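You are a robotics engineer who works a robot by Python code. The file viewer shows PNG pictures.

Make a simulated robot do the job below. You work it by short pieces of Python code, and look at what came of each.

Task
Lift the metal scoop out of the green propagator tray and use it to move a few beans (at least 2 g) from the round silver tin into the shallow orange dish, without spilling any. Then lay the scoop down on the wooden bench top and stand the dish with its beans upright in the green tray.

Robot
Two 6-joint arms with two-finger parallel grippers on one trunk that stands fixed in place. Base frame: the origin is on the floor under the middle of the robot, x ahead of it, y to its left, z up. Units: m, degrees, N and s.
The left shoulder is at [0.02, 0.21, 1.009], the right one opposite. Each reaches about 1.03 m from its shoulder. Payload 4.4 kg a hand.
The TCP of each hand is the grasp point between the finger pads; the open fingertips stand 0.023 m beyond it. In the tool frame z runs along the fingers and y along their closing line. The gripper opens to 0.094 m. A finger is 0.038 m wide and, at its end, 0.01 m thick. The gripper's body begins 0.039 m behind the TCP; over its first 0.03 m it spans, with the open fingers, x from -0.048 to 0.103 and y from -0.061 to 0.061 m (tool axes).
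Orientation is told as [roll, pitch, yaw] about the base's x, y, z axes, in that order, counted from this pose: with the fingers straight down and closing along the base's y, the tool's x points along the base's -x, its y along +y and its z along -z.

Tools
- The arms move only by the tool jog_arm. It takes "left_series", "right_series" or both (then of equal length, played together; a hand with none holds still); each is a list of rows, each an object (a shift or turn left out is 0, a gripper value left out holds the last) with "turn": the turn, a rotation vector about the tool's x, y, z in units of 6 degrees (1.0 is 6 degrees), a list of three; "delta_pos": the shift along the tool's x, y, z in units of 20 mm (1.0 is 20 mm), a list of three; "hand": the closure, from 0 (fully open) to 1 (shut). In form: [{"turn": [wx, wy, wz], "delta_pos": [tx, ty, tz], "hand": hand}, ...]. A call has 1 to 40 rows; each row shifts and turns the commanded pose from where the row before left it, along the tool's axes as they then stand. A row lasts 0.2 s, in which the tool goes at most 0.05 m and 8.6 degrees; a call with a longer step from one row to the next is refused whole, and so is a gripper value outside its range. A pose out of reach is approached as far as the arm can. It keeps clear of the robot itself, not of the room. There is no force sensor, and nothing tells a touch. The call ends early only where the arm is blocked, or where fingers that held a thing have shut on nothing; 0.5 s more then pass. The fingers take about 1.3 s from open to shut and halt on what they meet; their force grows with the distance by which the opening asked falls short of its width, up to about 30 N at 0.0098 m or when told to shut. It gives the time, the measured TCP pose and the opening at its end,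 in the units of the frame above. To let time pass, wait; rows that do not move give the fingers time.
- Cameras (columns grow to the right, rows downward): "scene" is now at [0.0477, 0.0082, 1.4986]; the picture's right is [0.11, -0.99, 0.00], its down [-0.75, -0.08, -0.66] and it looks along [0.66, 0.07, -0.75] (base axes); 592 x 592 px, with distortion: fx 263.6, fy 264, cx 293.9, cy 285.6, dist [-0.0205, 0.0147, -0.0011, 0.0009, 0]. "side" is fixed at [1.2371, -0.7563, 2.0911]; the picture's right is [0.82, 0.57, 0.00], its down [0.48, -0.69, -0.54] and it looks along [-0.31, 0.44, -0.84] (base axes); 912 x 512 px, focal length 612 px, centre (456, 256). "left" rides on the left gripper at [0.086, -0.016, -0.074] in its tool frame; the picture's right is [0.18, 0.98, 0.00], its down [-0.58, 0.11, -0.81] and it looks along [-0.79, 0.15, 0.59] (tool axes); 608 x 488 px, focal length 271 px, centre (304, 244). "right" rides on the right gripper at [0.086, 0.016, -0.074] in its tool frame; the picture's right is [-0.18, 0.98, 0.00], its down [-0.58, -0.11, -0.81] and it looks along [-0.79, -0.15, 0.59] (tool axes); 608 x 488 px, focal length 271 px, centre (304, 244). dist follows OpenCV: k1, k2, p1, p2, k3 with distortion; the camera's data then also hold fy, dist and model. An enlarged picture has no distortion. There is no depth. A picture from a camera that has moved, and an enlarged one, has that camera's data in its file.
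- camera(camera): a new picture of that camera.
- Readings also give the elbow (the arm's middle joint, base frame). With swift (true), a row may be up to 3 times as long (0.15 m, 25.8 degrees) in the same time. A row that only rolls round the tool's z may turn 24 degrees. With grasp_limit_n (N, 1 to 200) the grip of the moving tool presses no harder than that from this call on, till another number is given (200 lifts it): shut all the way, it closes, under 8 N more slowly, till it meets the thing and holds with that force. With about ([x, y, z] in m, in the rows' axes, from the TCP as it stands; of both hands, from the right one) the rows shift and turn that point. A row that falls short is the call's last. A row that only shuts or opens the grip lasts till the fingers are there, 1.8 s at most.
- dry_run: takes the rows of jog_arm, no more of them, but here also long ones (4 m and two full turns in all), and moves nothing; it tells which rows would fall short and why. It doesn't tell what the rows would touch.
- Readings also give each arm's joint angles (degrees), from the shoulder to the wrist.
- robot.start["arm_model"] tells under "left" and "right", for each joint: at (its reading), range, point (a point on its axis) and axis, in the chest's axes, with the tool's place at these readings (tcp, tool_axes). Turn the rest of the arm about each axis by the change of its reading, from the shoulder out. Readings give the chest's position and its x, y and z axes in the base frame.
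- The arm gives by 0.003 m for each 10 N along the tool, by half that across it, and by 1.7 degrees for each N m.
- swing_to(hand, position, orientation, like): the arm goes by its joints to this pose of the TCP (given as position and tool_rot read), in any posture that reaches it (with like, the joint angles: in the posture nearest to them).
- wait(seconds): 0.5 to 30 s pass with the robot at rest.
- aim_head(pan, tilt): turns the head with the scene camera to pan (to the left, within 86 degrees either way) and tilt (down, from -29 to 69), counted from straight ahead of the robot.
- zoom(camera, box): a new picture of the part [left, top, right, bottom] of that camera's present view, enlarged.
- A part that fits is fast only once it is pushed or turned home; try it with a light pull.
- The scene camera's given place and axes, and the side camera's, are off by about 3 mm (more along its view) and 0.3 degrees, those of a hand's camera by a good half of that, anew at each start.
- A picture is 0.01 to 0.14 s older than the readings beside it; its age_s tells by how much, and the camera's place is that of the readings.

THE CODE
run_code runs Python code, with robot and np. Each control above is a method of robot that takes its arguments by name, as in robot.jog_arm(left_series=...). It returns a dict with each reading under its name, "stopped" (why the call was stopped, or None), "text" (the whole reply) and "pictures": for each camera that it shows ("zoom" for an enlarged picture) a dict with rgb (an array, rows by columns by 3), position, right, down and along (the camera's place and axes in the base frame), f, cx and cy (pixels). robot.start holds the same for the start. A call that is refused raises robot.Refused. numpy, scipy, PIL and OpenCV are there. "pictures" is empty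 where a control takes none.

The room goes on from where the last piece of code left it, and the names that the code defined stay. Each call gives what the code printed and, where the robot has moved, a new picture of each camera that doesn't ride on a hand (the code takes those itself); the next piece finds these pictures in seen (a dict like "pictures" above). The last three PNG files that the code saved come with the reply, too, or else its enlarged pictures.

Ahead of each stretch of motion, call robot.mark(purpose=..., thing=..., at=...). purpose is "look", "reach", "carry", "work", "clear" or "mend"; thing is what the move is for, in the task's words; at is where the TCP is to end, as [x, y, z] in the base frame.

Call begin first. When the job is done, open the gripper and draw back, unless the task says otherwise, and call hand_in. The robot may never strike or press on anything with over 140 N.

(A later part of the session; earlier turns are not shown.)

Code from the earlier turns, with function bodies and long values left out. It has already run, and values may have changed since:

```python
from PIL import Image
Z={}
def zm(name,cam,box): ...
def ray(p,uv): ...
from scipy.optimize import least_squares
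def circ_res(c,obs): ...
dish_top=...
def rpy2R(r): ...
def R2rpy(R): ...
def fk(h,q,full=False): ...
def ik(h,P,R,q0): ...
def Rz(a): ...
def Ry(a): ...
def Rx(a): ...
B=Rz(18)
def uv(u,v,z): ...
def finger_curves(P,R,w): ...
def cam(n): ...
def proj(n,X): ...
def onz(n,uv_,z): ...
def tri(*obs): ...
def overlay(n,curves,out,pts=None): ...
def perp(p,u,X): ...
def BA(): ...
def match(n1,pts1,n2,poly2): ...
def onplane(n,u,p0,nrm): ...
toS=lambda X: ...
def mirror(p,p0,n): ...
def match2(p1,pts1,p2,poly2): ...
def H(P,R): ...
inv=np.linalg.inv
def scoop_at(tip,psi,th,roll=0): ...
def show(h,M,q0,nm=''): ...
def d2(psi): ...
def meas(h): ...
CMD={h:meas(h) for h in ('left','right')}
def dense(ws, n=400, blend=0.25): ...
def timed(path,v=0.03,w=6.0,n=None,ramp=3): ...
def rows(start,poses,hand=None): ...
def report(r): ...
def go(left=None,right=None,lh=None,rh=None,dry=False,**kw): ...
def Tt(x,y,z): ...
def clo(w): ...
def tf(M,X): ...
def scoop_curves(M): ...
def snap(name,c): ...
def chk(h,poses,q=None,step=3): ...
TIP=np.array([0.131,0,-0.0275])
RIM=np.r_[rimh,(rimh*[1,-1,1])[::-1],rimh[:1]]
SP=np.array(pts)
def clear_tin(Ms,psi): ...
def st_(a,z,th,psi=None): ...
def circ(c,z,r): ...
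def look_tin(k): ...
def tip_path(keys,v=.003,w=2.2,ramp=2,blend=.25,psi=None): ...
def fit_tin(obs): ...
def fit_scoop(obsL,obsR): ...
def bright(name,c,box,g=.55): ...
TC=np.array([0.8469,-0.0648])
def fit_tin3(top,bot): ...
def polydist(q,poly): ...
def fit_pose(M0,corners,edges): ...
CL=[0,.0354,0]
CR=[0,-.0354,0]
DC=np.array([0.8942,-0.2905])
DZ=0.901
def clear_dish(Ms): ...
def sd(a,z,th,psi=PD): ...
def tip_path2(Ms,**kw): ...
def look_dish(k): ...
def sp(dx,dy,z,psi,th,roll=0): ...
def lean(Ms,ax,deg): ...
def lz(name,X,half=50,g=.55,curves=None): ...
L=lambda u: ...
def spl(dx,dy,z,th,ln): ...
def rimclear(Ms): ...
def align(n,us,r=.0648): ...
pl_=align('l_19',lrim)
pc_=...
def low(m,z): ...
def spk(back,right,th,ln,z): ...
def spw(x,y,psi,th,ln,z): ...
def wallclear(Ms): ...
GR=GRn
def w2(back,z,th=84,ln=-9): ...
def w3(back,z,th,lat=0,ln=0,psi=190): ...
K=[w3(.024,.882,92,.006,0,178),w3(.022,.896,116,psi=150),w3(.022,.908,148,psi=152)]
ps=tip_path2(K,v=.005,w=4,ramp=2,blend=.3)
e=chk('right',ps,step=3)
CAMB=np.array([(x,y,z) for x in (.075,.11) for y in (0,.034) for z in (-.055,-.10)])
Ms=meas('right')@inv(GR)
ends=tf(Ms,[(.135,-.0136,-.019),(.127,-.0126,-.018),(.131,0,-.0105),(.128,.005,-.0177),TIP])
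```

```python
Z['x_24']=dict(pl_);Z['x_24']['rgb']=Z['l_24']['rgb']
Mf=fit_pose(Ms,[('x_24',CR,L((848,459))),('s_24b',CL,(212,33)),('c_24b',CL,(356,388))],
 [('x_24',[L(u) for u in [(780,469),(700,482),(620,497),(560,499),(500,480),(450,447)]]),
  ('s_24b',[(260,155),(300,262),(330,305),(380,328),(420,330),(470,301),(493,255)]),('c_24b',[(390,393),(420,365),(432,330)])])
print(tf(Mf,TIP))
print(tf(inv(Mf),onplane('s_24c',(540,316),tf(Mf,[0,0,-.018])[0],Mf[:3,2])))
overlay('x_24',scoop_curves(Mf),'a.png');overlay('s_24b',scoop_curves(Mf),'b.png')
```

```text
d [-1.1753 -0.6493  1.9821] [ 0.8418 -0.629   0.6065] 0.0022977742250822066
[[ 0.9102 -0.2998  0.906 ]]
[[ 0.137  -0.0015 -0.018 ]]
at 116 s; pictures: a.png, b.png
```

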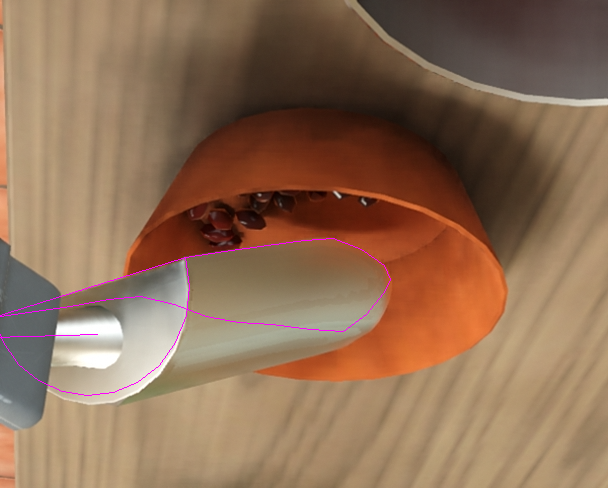

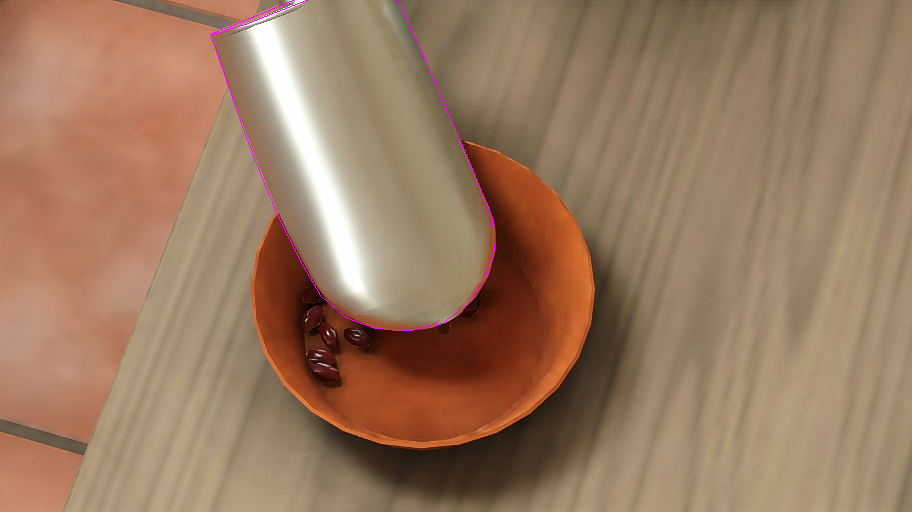

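```python
GR_mid=GR.copy();GR=inv(Mf)@CMD['right']
def onwall(z,th,gap):
    b=.04
    for _ in range(4): b+=wallclear(w3(b,z,th,psi=152))-gap
    return w3(b,z,th,psi=152)
K=[onwall(.888,138,.012),onwall(.882,136,-.001),onwall(.897,136,-.0015)]
for m in K: print(tf(m,TIP),tf(m,SP)[:,2].min(),wallclear(m),tf(m@GR,CAMB)[:,2].min())
ps=tip_path2(K,v=.0025,w=2.5,ramp=2,blend=.15)
print(len(ps),[round(wallclear(m@inv(GR))*1000) for m in ps[4:]]);e=chk('right',ps,step=5);assert e<1e-3
robot.mark(purpose='mend',thing='wipe the last beans off the scoop into the dish',at=[float(x) for x in ps[-1][:3,3]])
r=go(right=ps);Ms=CMD['right']@inv(GR)
lz('l_25',[*DC,.885]);bright('s_25b','side',[405,280,505,370],.55);overlay('s_25b',scoop_curves(Ms)+[circ(DC,DZ,.065)],'b.png')
```

```text
[[ 0.9342 -0.3118  0.888 ]] 0.8863671832762586 0.012000000000000052 0.9005204990334132
[[ 0.9431 -0.3165  0.882 ]] 0.880668040777683 -0.0009999999999999384 0.9025129828739576
[[ 0.9499 -0.3201  0.897 ]] 0.895668040777683 -0.0015000000000000152 0.9175129828739575
26 [25, 24, 24, 24, 24, 23, 20, 17, 15, 12, 9, 6, 4, 1, -1, -1, -1, -1, -1, -1, -1, -2]
0 [ 0.756 -0.218  0.992] [  -0.   49.    0.  110. -153.   81.  153.] 0.0
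5 [ 0.77  -0.226  0.996] [   0.   48.    0.  108. -152.   76.  151.] 0.0
10 [ 0.784 -0.234  0.999] [   0.   48.    0.  105. -150.   70.  149.] 0.0
15 [ 0.799 -0.242  1.001] [   1.   48.    0.  103. -148.   65.  147.] 0.0
20 [ 0.809 -0.247  1.007] [   1.   47.    0.  101. -147.   62.  146.] 0.0
25 [ 0.813 -0.249  1.016] [   1.   47.    0.  100. -146.   61.  145.] 0.0
max joint step 1.2051502069705293
t 121.1 stopped None
left [0.7307, 0.0594, 1.13] [0.0, -14.0, -72.0] w 0.094 q [-21.7, 44.2, 0.0, 64.2, -8.2, 70.2, -48.3] err mm [ 0.7 -0.6  0. ] deg [-0. -0. -0.]
right [0.8105, -0.2484, 1.0161] [1.6, -79.7, -29.2] w 0.0215 q [0.6, 46.8, 0.0, 100.5, -146.8, 61.1, 145.4] err mm [-2.   0.7  0.4] deg [-0.28 -0.17  0.21]
at 121 s; pictures: scene, side, l_25.png, s_25b.png, b.png
```

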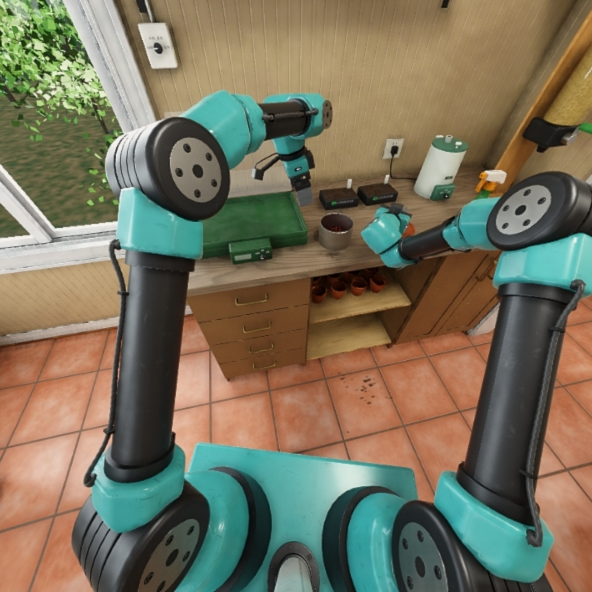

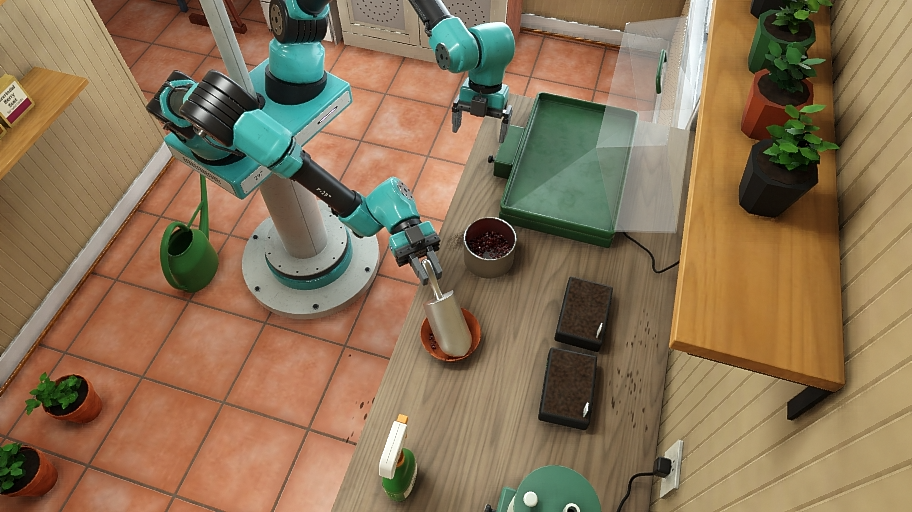

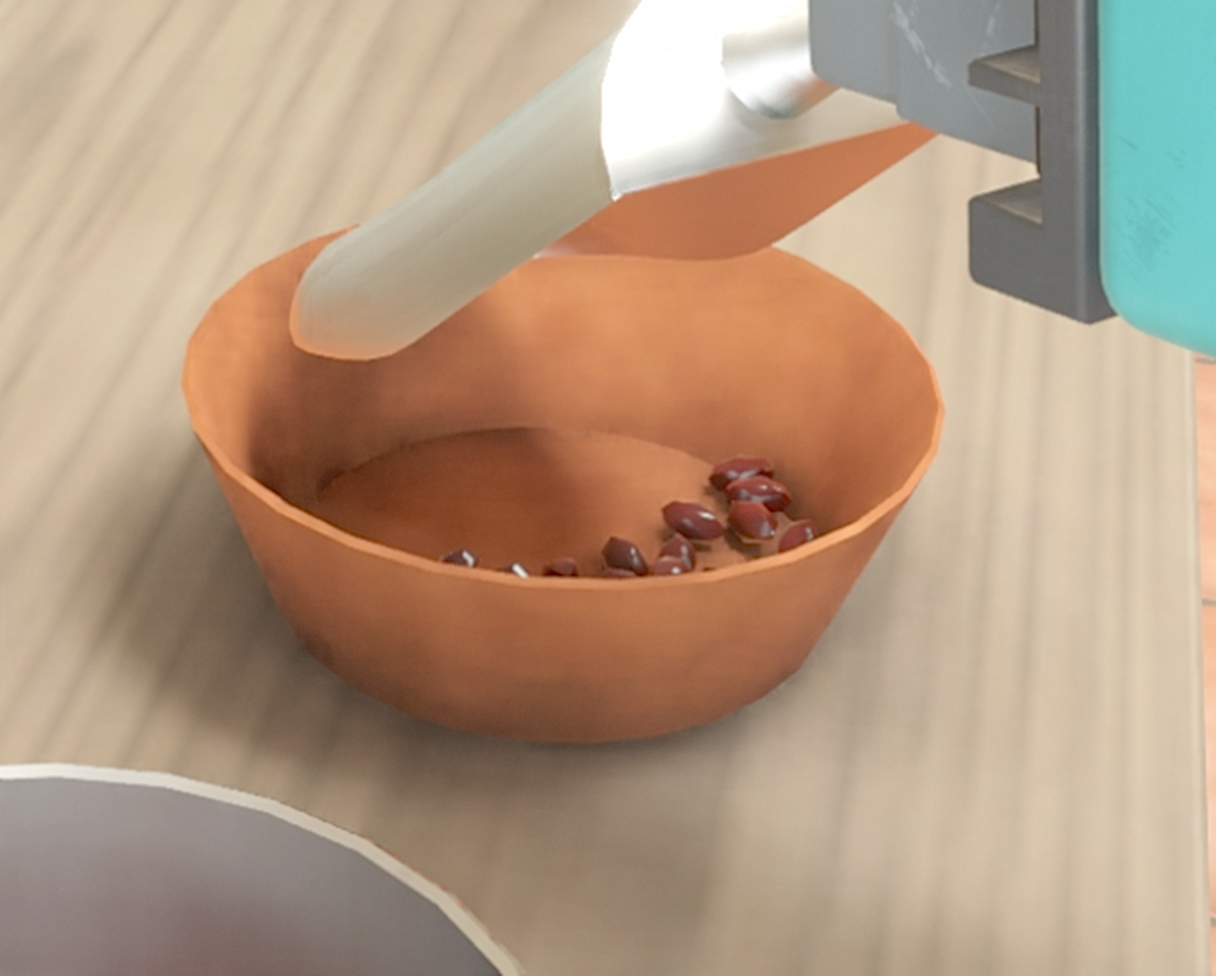

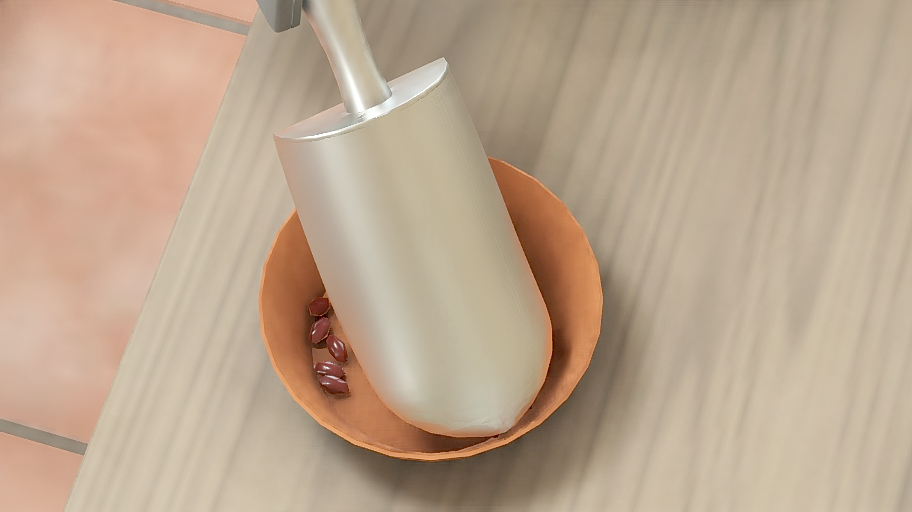

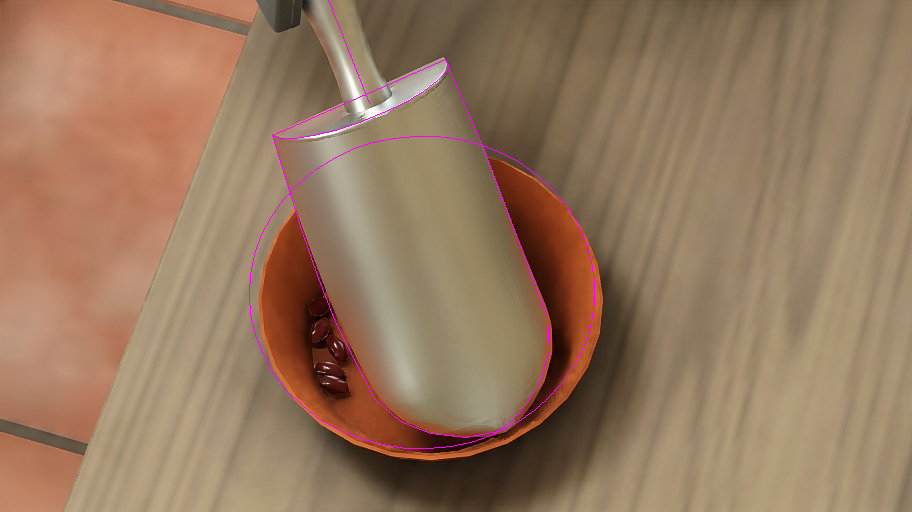

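```python
s=least_squares(lambda c:circ_res([c[0],c[1],DZ,.0648],[('s_25b',[(259,300),(270,250),(285,385),(350,441),(430,461),(510,442),(575,385),(603,305),(585,232),(530,175)])]),DC);print(s.x,np.abs(s.fun).max())
s0=least_squares(lambda c:circ_res([c[0],c[1],DZ,.0648],[dish_top[0]]),DC);DC_old=DC.copy();DC=DC+s.x-s0.x;print(DC)
K=[w3(.03,.899,126,psi=148),lean(scoop_at([.912,-.310,.89],128,100),np.r_[d2(128),0],-6),spw(.908,-.314,116,80,12,.874)]
ps=tip_path2(K,v=.005,w=4,ramp=2,blend=.3)
print(len(ps),[round(rimclear(m@inv(GR))*1000) for m in ps],wallclear(K[-1]));e=chk('right',ps,step=4);assert e<1e-3
robot.mark(purpose='mend',thing='last bean stuck on the scoop lip',at=[float(x) for x in ps[-1][:3,3]])
r=go(right=ps);Ms=CMD['right']@inv(GR)
lz('l_26',[*DC_old,.885]);bright('s_26b','side',[405,280,505,370],.55);bright('c_26b','scene',[378,210,416,248],.5)
```

```text
[ 0.8996 -0.2921] 0.0008158042565397788
[ 0.8994 -0.2926]
21 [8, 11, 16, 21, 25, 28, 29, 29, 28, 28, 27, 27, 26, 26, 25, 23, 22, 20, 19, 18, 17] 0.016176228909300906
0 [ 0.812 -0.249  1.017] [   0.   47.    0.  100. -146.   61.  144.] 0.0
4 [ 0.812 -0.243  1.036] [  -3.   45.    0.   99. -134.   56.  138.] 0.0
8 [ 0.83  -0.25   1.058] [  -6.   45.    0.   91. -109.   51.  124.] 0.0
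12 [ 0.853 -0.271  1.073] [ -8.  48.   0.  77. -81.  52. 106.] 0.0
16 [ 0.869 -0.309  1.073] [ -6.  52.   0.  60. -57.  56.  91.] 0.0
20 [ 0.875 -0.343  1.064] [ -3.  56.   0.  47. -42.  62.  81.] 0.0
max joint step 7.129901786902664
t 126.1 stopped None
left [0.7307, 0.0594, 1.13] [0.0, -14.0, -72.0] w 0.094 q [-21.7, 44.2, 0.0, 64.2, -8.2, 70.2, -48.3] err mm [ 0.7 -0.6  0. ] deg [-0. -0. -0.]
right [0.8732, -0.3437, 1.0632] [13.5, -22.8, -69.1] w 0.0215 q [-3.3, 55.4, 0.0, 48.2, -41.7, 60.8, 81.7] err mm [-2.1 -0.4 -0.9] deg [-0.34  0.2  -0.02]
at 128 s; pictures: scene, side, l_26.png, s_26b.png, c_26b.png
```

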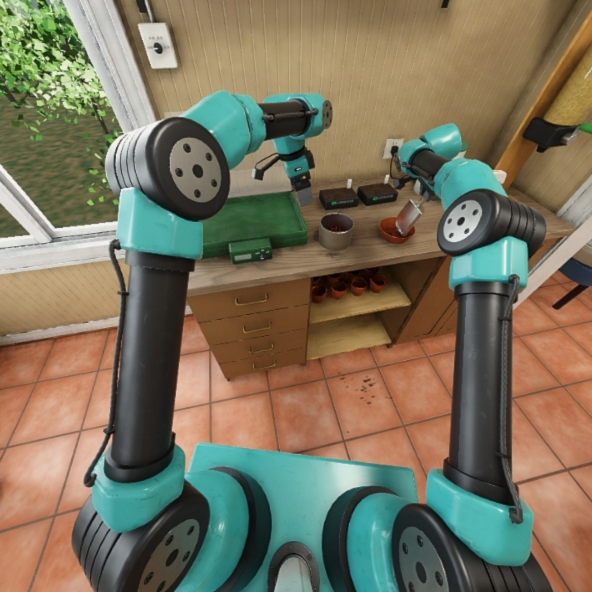

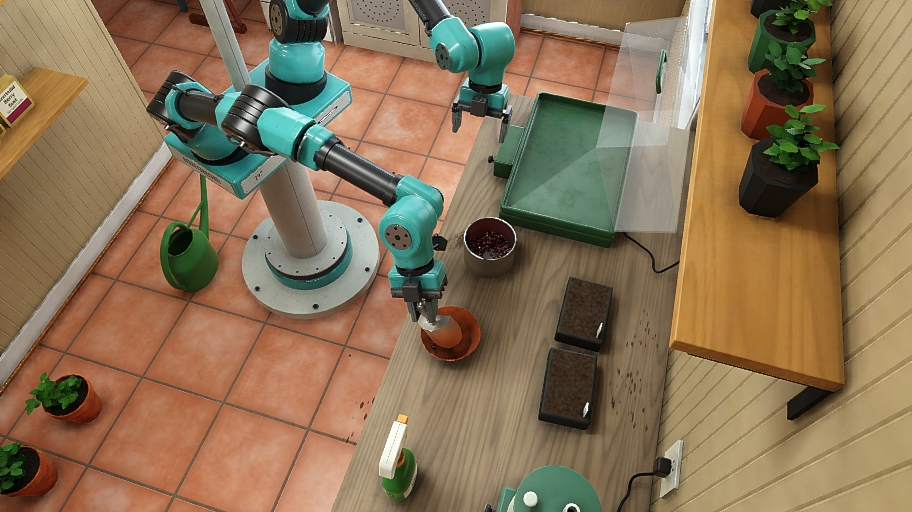

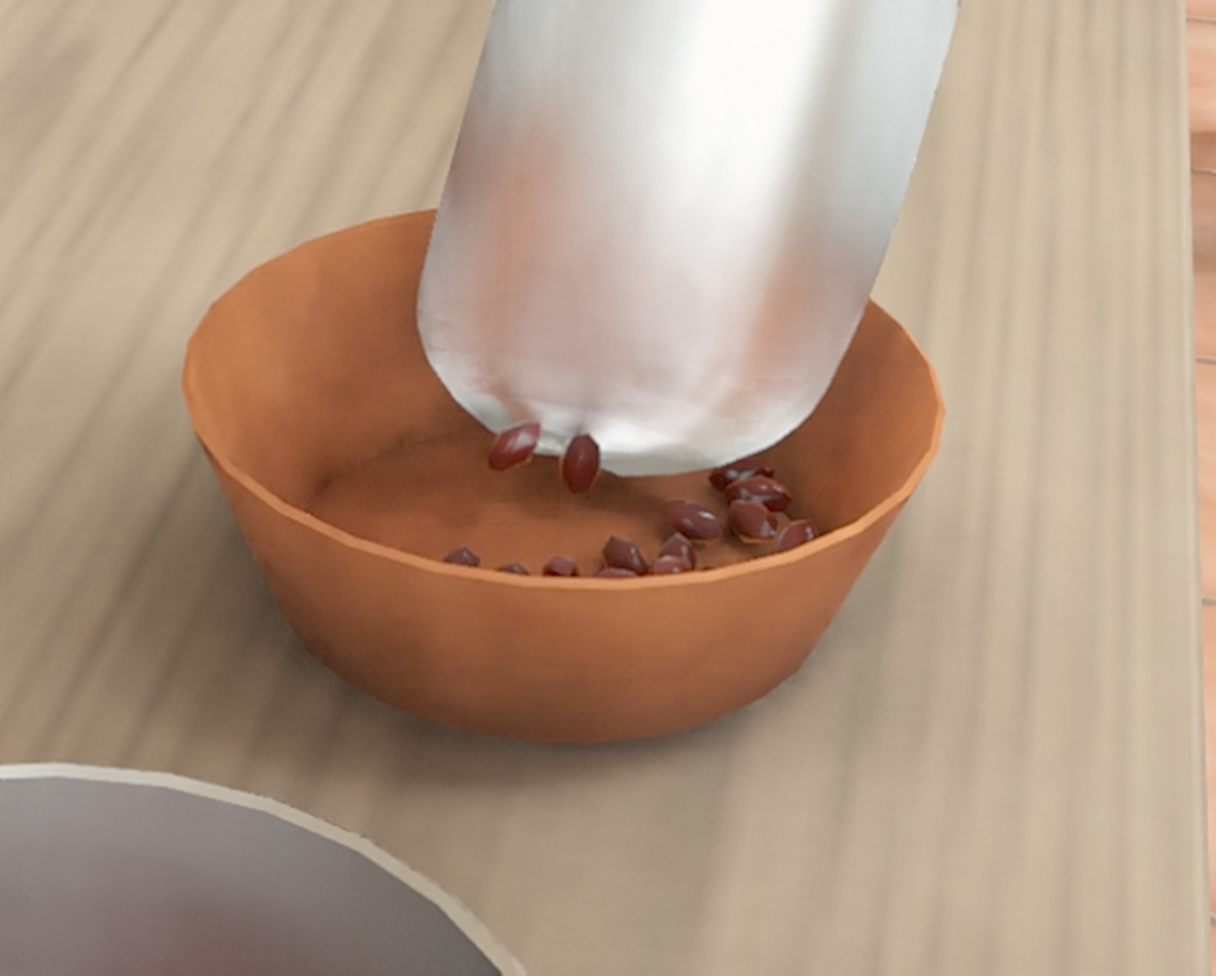

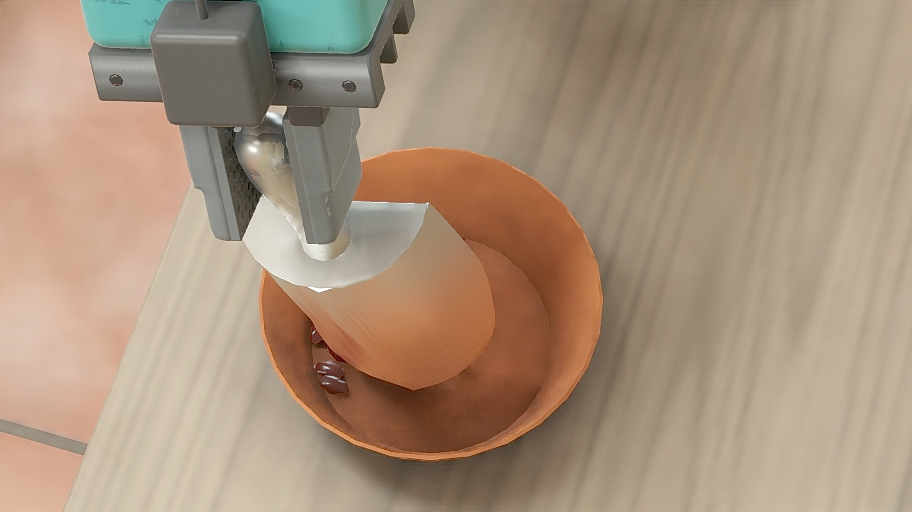

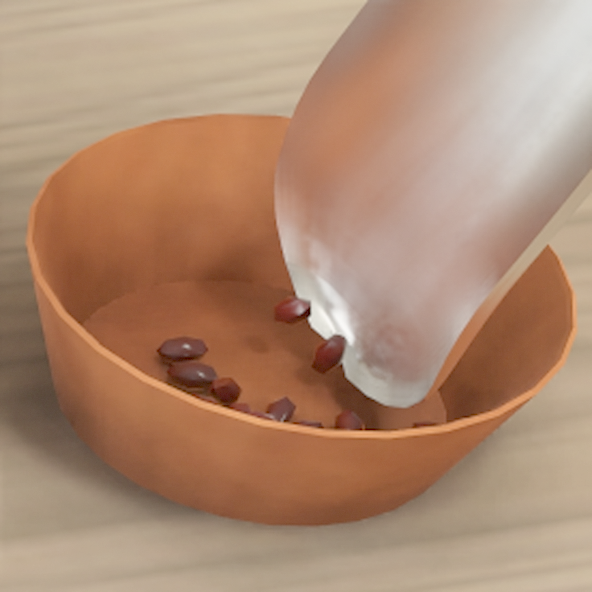

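```python
Z['x_26']=dict(pl_);Z['x_26']['rgb']=Z['l_26']['rgb']
Mf=fit_pose(Ms,[('s_26b',CR,(428,203))],
 [('x_26',[L(u) for u in [(495,0),(455,150),(420,285),(420,335),(440,380),(480,420),(620,475),(700,470),(770,447),(812,410),(868,300),(915,160),(960,0)]]),
  ('c_26b',[(366,0),(315,72),(283,140),(275,190),(283,250),(360,390),(405,407),(428,390),(460,330),(520,255),(590,173)]),('s_26b',[(455,230),(480,260)])])
BE=[]
for a,b in [((515,446),(293,309)),((581,462),(329,353))]:
    X,e=tri((pl_,L(a)),(pc_,b));BE.append(tf(inv(Mf),X)[0]);print(X,BE[-1],e)
BE=np.array(BE)
for th,ln in ((115,-5),(122,-5),(128,-5),(128,0),(134,-3)):
    m=spw(.917,-.312,140,th,ln,.8645);c=tf(m@GR,CAMB)
    print(th,ln,tf(m,BE)[:,2]-.8645,wallclear(m),rimclear(m),np.linalg.norm(c[:,:2]-TC,axis=1).min()-.06,c[:,2].min())
```

```text
d [1.745  2.6461 2.6465] [ 0.3672 -0.3008 -0.7282] 0.0008829914364123315
[ 0.9112 -0.2987  0.8803] [ 0.1275 -0.0118 -0.0179] [0.0003, 0.0003]
[ 0.9024 -0.308   0.8746] [ 0.1296  0.0011 -0.0229] [0.0001, 0.0001]
115 -5 [-0.001   0.0004] 0.017006674758486717 0.019012049301571448 0.03996479611294386 0.9633984228368733
122 -5 [-0.0018  0.0003] 0.015004734878974205 0.013841839545023563 0.04353890175720272 0.9380880714637126
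128 -5 [-0.0024  0.0002] 0.00787723277252441 0.008208952737193161 0.04493924741716343 0.9154842977410171
128 0 [-0.0024 -0.0009] 0.007547923239037746 0.007294216480891499 0.052256893611069624 0.9174513475565
134 -3 [-0.0027 -0.    ] 0.0017740381844497666 0.0032295399380106965 0.04929433953386207 0.8933428373492384
at 128 s; pictures: none, as the robot has not moved
```

```python
loose=np.array([onz(pc_,u,.8685) for u in [(182,349),(192,373),(226,389),(281,409),(348,421),(425,432)]]+[onz('s_26b',u,.8685) for u in [(333,385),(329,369)]])
print(loose)
GR=inv(Mf)@CMD['right']
e_=DC-.038*d2(138)
K=[spw(*(DC-.034*d2(126)),126,92,5,.876),spw(*e_,138,123,0,.874),spw(*e_,138,124,0,.8645)]
print(tf(inv(K[-1]),loose))
ps=tip_path2(K[:2],v=.004,w=4,ramp=2,blend=.3)+[m@GR for m in timed(dense(K[1:]),v=.002,ramp=1)]
print(len(ps),[round(wallclear(m@inv(GR))*1000) for m in ps]);e=chk('right',ps,step=4);assert e<1e-3 and min(wallclear(m@inv(GR)) for m in ps)>.004
robot.mark(purpose='mend',thing='last two beans stuck on the scoop lip',at=[float(x) for x in ps[-1][:3,3]])
r=go(right=ps);Ms=CMD['right']@inv(GR)
lz('l_27',[*DC_old,.885]);bright('s_27b','side',[405,280,505,370],.55);bright('c_27b','scene',[378,210,416,248],.5)
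```

```text
[[ 0.9085 -0.2746  0.8685]
 [ 0.8989 -0.2758  0.8685]
 [ 0.8933 -0.2833  0.8685]
 [ 0.8866 -0.2957  0.8685]
 [ 0.8835 -0.3113  0.8685]
 [ 0.8811 -0.3294  0.8685]
 [ 0.8807 -0.3303  0.8685]
 [ 0.8756 -0.3258  0.8685]]
[[ 0.104  -0.0195  0.0064]
 [ 0.1004 -0.0122  0.0117]
 [ 0.1009 -0.0028  0.011 ]
 [ 0.1028  0.0108  0.0082]
 [ 0.1073  0.0246  0.0014]
 [ 0.1131  0.0396 -0.0071]
 [ 0.1133  0.0405 -0.0074]
 [ 0.1095  0.0406 -0.0017]]
22 [16, 17, 18, 19, 18, 17, 16, 16, 16, 15, 15, 14, 13, 13, 13, 12, 12, 11, 10, 9, 9, 8]
0 [ 0.876 -0.341  1.065] [ -4.  56.   0.  47. -42.  62.  81.] 0.0
4 [ 0.887 -0.31   1.069] [ -6.  57.   0.  51. -56.  60.  83.] 0.0
8 [ 0.869 -0.273  1.058] [ -7.  51.   0.  73. -82.  53. 104.] 0.0
12 [ 0.843 -0.241  1.035] [  -7.   50.    0.   87. -108.   57.  124.] 0.0
16 [ 0.837 -0.234  1.025] [  -7.   50.    0.   90. -114.   60.  128.] 0.0
20 [ 0.836 -0.233  1.017] [  -6.   51.    0.   90. -116.   61.  130.] 0.0
21 [ 0.835 -0.233  1.016] [  -6.   51.    0.   90. -116.   61.  130.] 0.0
max joint step 7.170665383324831
t 133.2 stopped None
left [0.7307, 0.0594, 1.13] [0.0, -14.0, -72.0] w 0.094 q [-21.7, 44.2, 0.0, 64.2, -8.2, 70.2, -48.3] err mm [ 0.7 -0.6  0. ] deg [-0. -0. -0.]
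right [0.8346, -0.2332, 1.0154] [-1.4, -67.8, -40.3] w 0.0215 q [-6.2, 50.7, 0.0, 90.9, -116.4, 60.6, 130.2] err mm [-0.8 -0.5 -0.6] deg [-0.44  0.02  0.07]
at 134 s; pictures: scene, side, l_27.png, s_27b.png, c_27b.png
```

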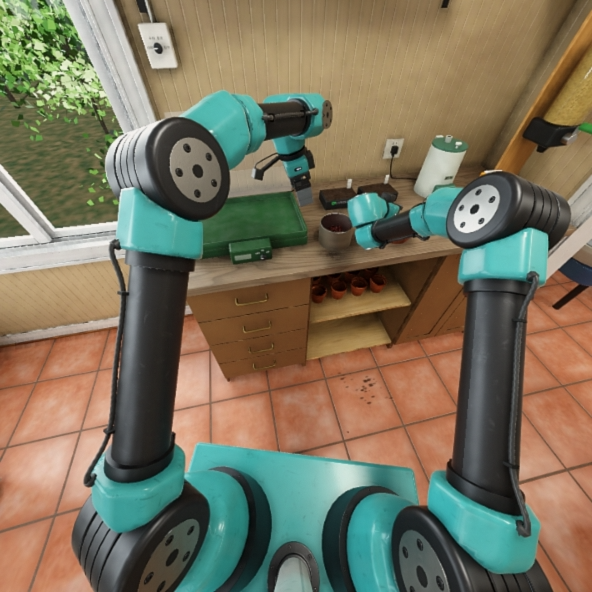

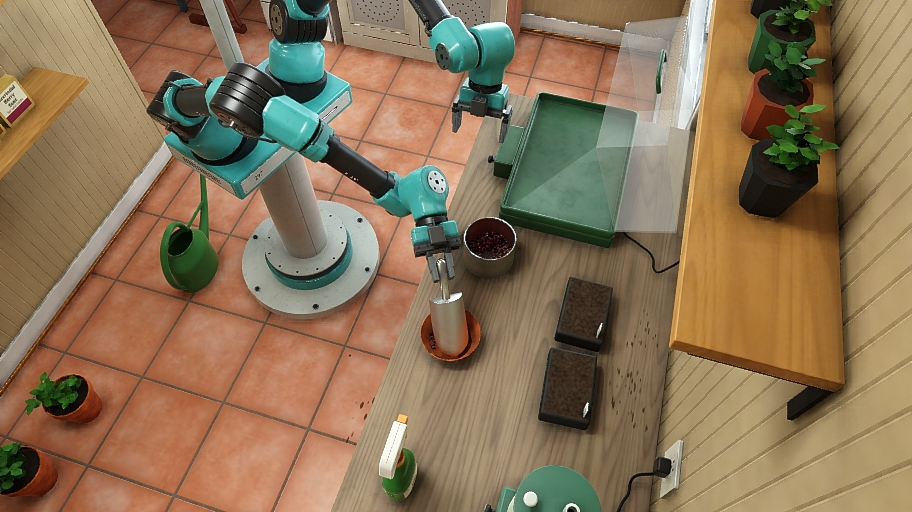

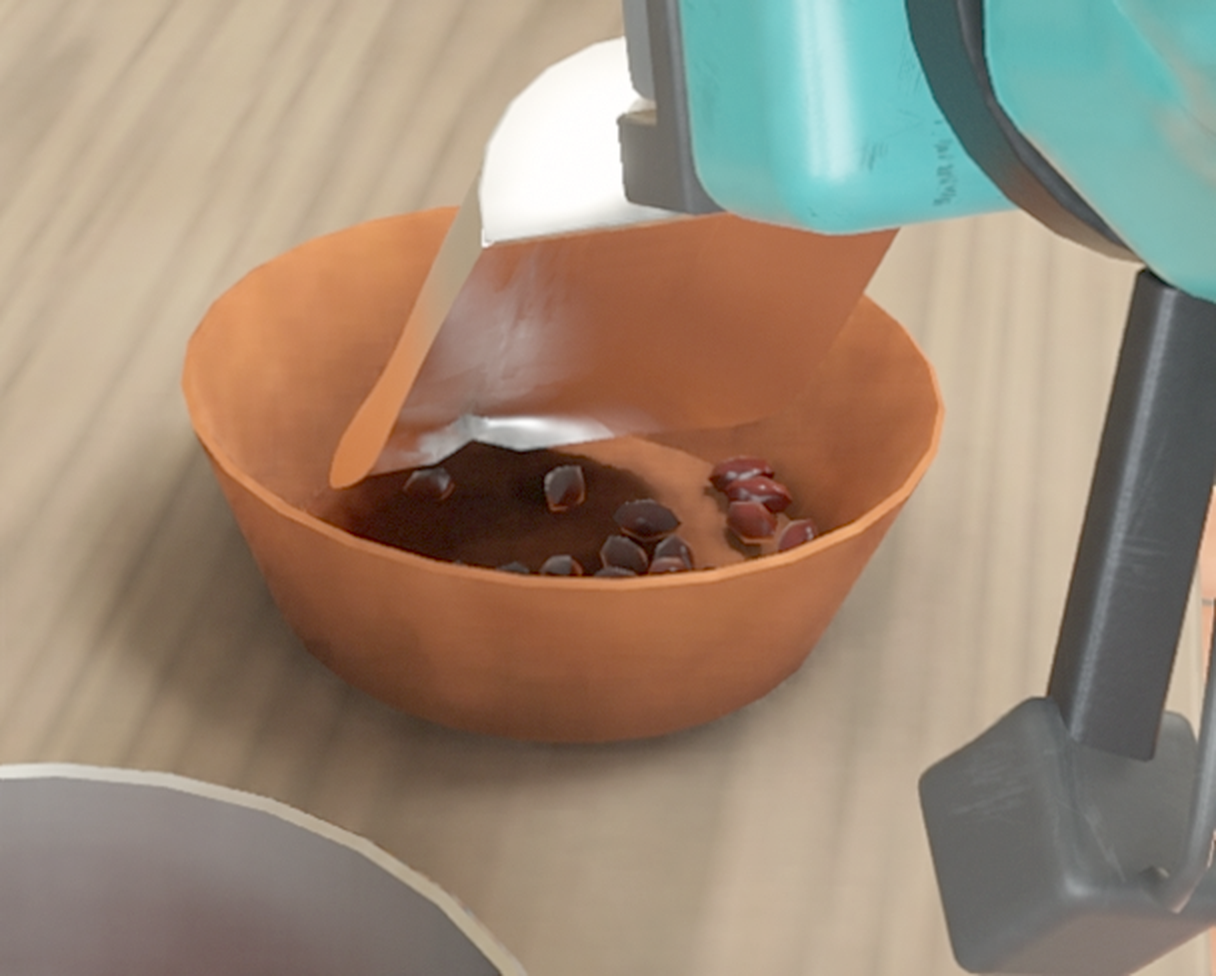

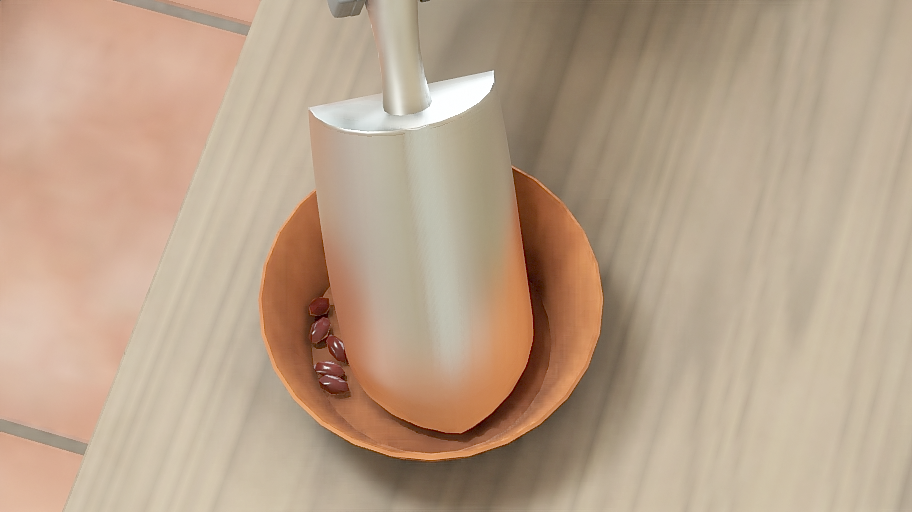

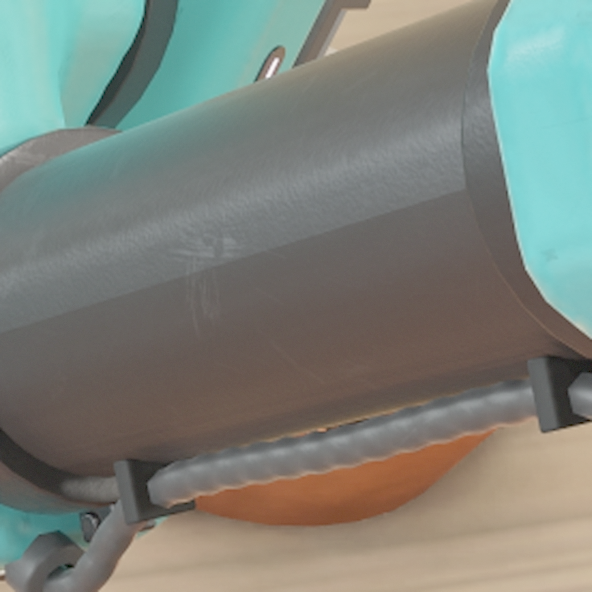

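```python
K=[spw(*(DC-.039*d2(138)+.001*d2(228)),138,125,-6,.863),spw(*(DC-.042*d2(138)+.002*d2(228)),138,127,-7,.8628)]
ps=tip_path2(K,v=.0012,w=1.6,ramp=1,blend=.3)
print(len(ps),[round(wallclear(m@inv(GR))*1000) for m in ps],np.linalg.norm(tf(ps[-1],CAMB)[:,:2]-TC,axis=1).min()-.06);e=chk('right',ps,step=4);assert e<1e-3 and min(wallclear(m@inv(GR)) for m in ps)>.003
robot.mark(purpose='mend',thing='last bean stuck on the scoop lip',at=[float(x) for x in ps[-1][:3,3]])
r=go(right=ps);Ms=CMD['right']@inv(GR)
lz('l_28',[*DC_old,.885],g=.45);bright('s_28b','side',[405,280,505,370],.55)
```

```text
8 [8, 8, 8, 7, 7, 6, 5, 4] 0.03033852642585705
0 [ 0.836 -0.231  1.016] [  -6.   51.    0.   90. -116.   61.  129.] 0.0
4 [ 0.844 -0.221  1.012] [  -7.   53.    0.   87. -114.   64.  123.] 0.0
7 [ 0.843 -0.219  1.008] [  -7.   54.    0.   88. -116.   65.  124.] 0.0
max joint step 1.6156252760680303
t 135.4 stopped None
left [0.7307, 0.0595, 1.13] [0.0, -14.0, -72.0] w 0.094 q [-21.7, 44.2, 0.0, 64.2, -8.2, 70.2, -48.3] err mm [ 0.7 -0.5  0. ] deg [-0. -0. -0.]
right [0.8404, -0.217, 1.0078] [-22.1, -69.8, -21.0] w 0.0215 q [-7.3, 53.8, 0.0, 88.3, -116.9, 65.6, 124.6] err mm [-2.6  1.6 -0.2] deg [-0.24 -0.36  0.23]
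at 135 s; pictures: scene, side, l_28.png, s_28b.png
```

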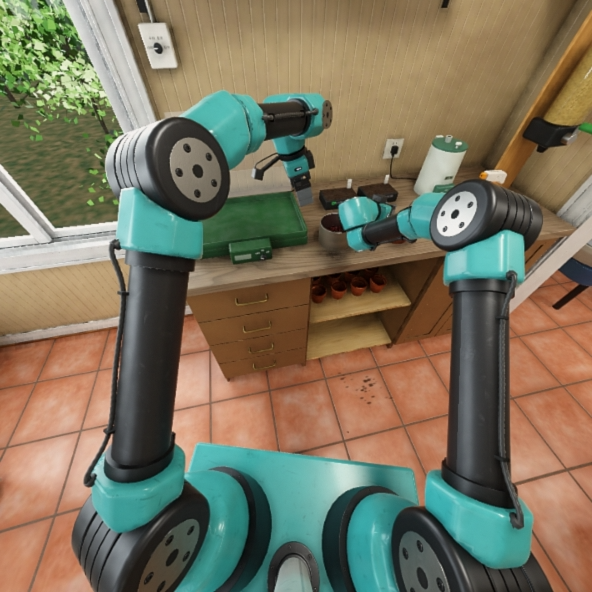

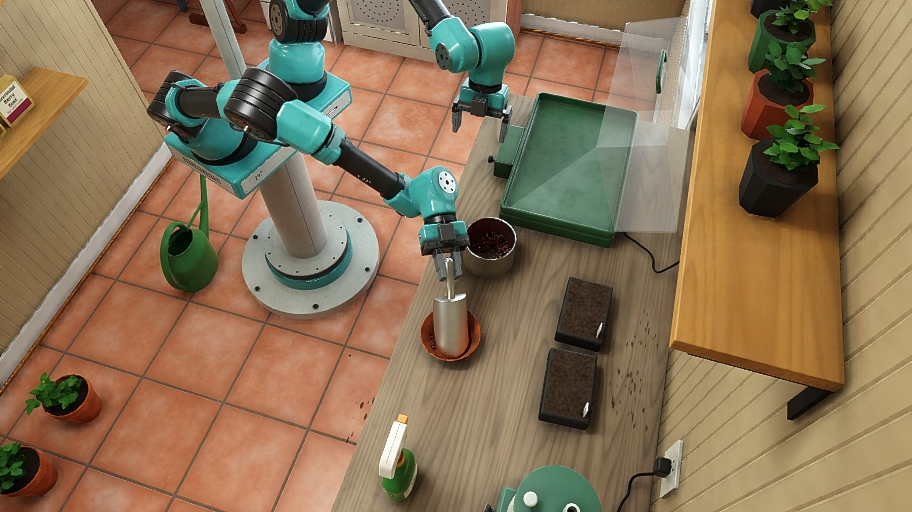

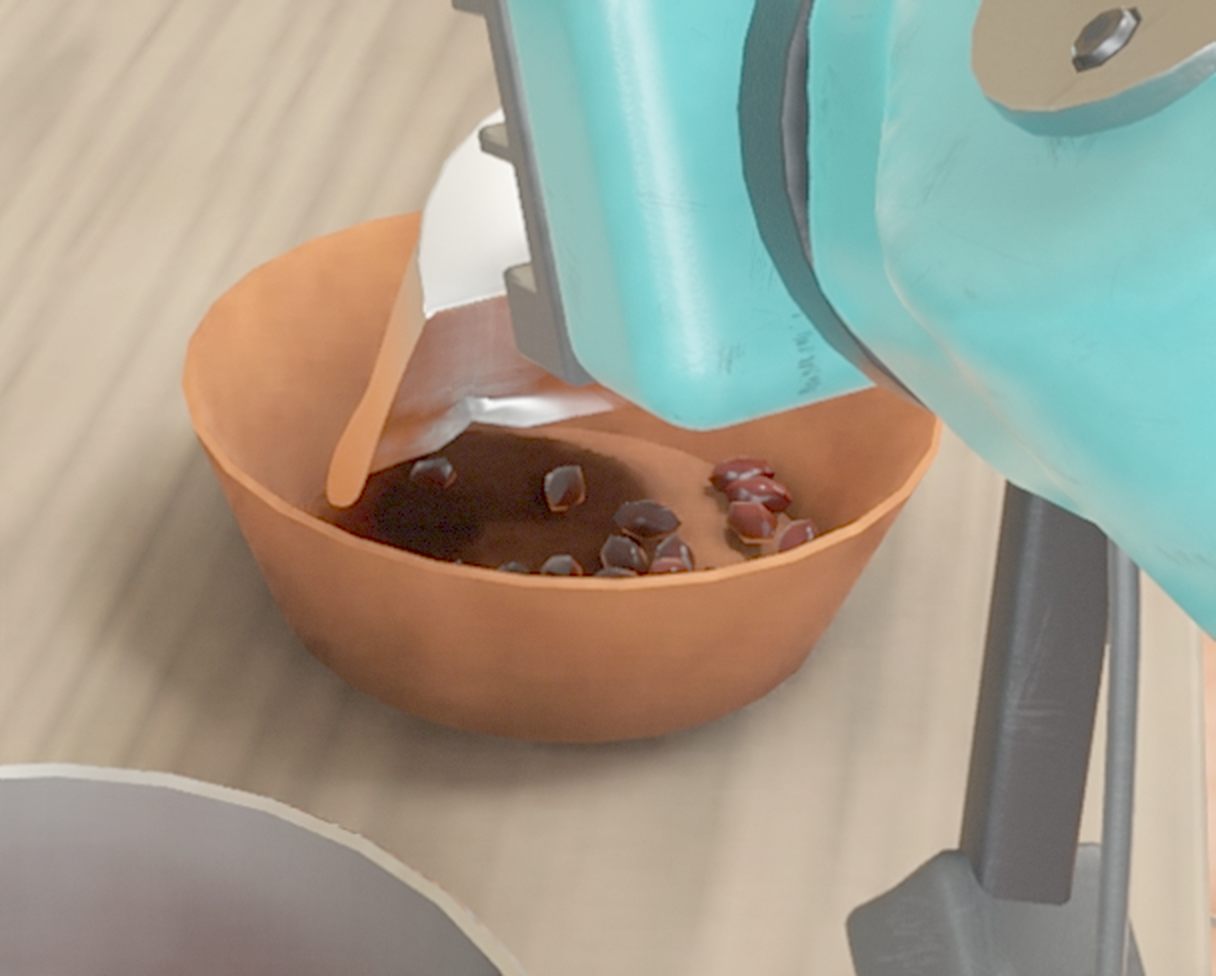

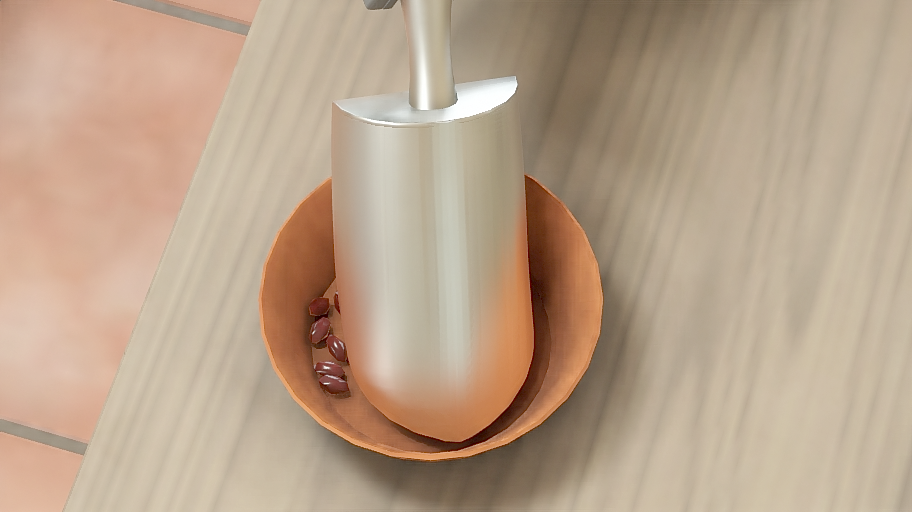

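```python
AN=onz(pl_,L((565,487)),.868);print(AN)
OUT=BE[0]+np.array([.0027,-.0007,0])
def over(z,th=104,ln=-8,psi=140,off=(0,0)):
    m=lean(scoop_at([0,0,0],psi,th),np.r_[d2(psi),0],-ln);return Tt(*(np.r_[AN[:2]+off,z]-tf(m,OUT)[0]))@m
K=[spw(*(DC-.036*d2(138)+.004*d2(228)),138,120,-7,.877),over(.879)]
ps=tip_path2(K,v=.004,w=3.5,ramp=2,blend=.3)
print(len(ps),[round(wallclear(m@inv(GR))*1000) for m in ps],wallclear(over(.864)),tf(over(.864),RIM)[:,2].min());e=chk('right',ps,step=4)
```

```text
[ 0.9058 -0.3089  0.868 ]
11 [5, 7, 10, 13, 16, 18, 17, 15, 13, 12, 12] 0.004417067819231707 0.8665024307382236
0 [ 0.844 -0.219  1.01 ] [  -7.   54.    0.   87. -116.   65.  123.] 0.0
4 [ 0.853 -0.229  1.037] [  -8.   52.    0.   83. -105.   60.  113.] 0.0
8 [ 0.868 -0.254  1.061] [ -9.  52.   0.  73. -84.  56.  92.] 0.0
10 [ 0.872 -0.261  1.065] [ -9.  53.   0.  69. -79.  56.  86.] 0.0
max joint step 5.76243287823354
at 135 s; pictures: none, as the robot has not moved
```

```python
robot.mark(purpose='mend',thing='last bean stuck on the scoop lip',at=[float(x) for x in ps[-1][:3,3]])
r=go(right=ps);Ms=CMD['right']@inv(GR)
lz('l_29',[*DC_old,.885],g=.45);bright('s_29b','side',[405,280,505,370],.55);bright('c_29b','scene',[378,210,416,248],.5)
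print((np.array([608,488])-proj(pl_,tf(Ms,BE[0])))*2,proj(pc_,tf(Ms,BE[0])),proj('s_29b',tf(Ms,[CL,CR,(.130,0,-.033)])))
```

```text
t 138.0 stopped None
left [0.7307, 0.0594, 1.13] [0.0, -14.0, -72.0] w 0.094 q [-21.7, 44.2, 0.0, 64.2, -8.2, 70.2, -48.3] err mm [ 0.7 -0.6  0. ] deg [-0. -0. -0.]
right [0.8702, -0.2601, 1.0633] [-12.8, -47.2, -30.2] w 0.0215 q [-8.7, 52.4, 0.0, 70.4, -79.4, 55.9, 87.1] err mm [-1.8  0.5 -1.8] deg [-0.07 -0.13 -0.  ]
[[572.2016 421.8276]] [[339.1243 323.2755]] [[298.3141 111.3545]
 [489.3043  80.5493]
 [398.3954 401.4945]]
at 138 s; pictures: scene, side, l_29.png, s_29b.png, c_29b.png
```

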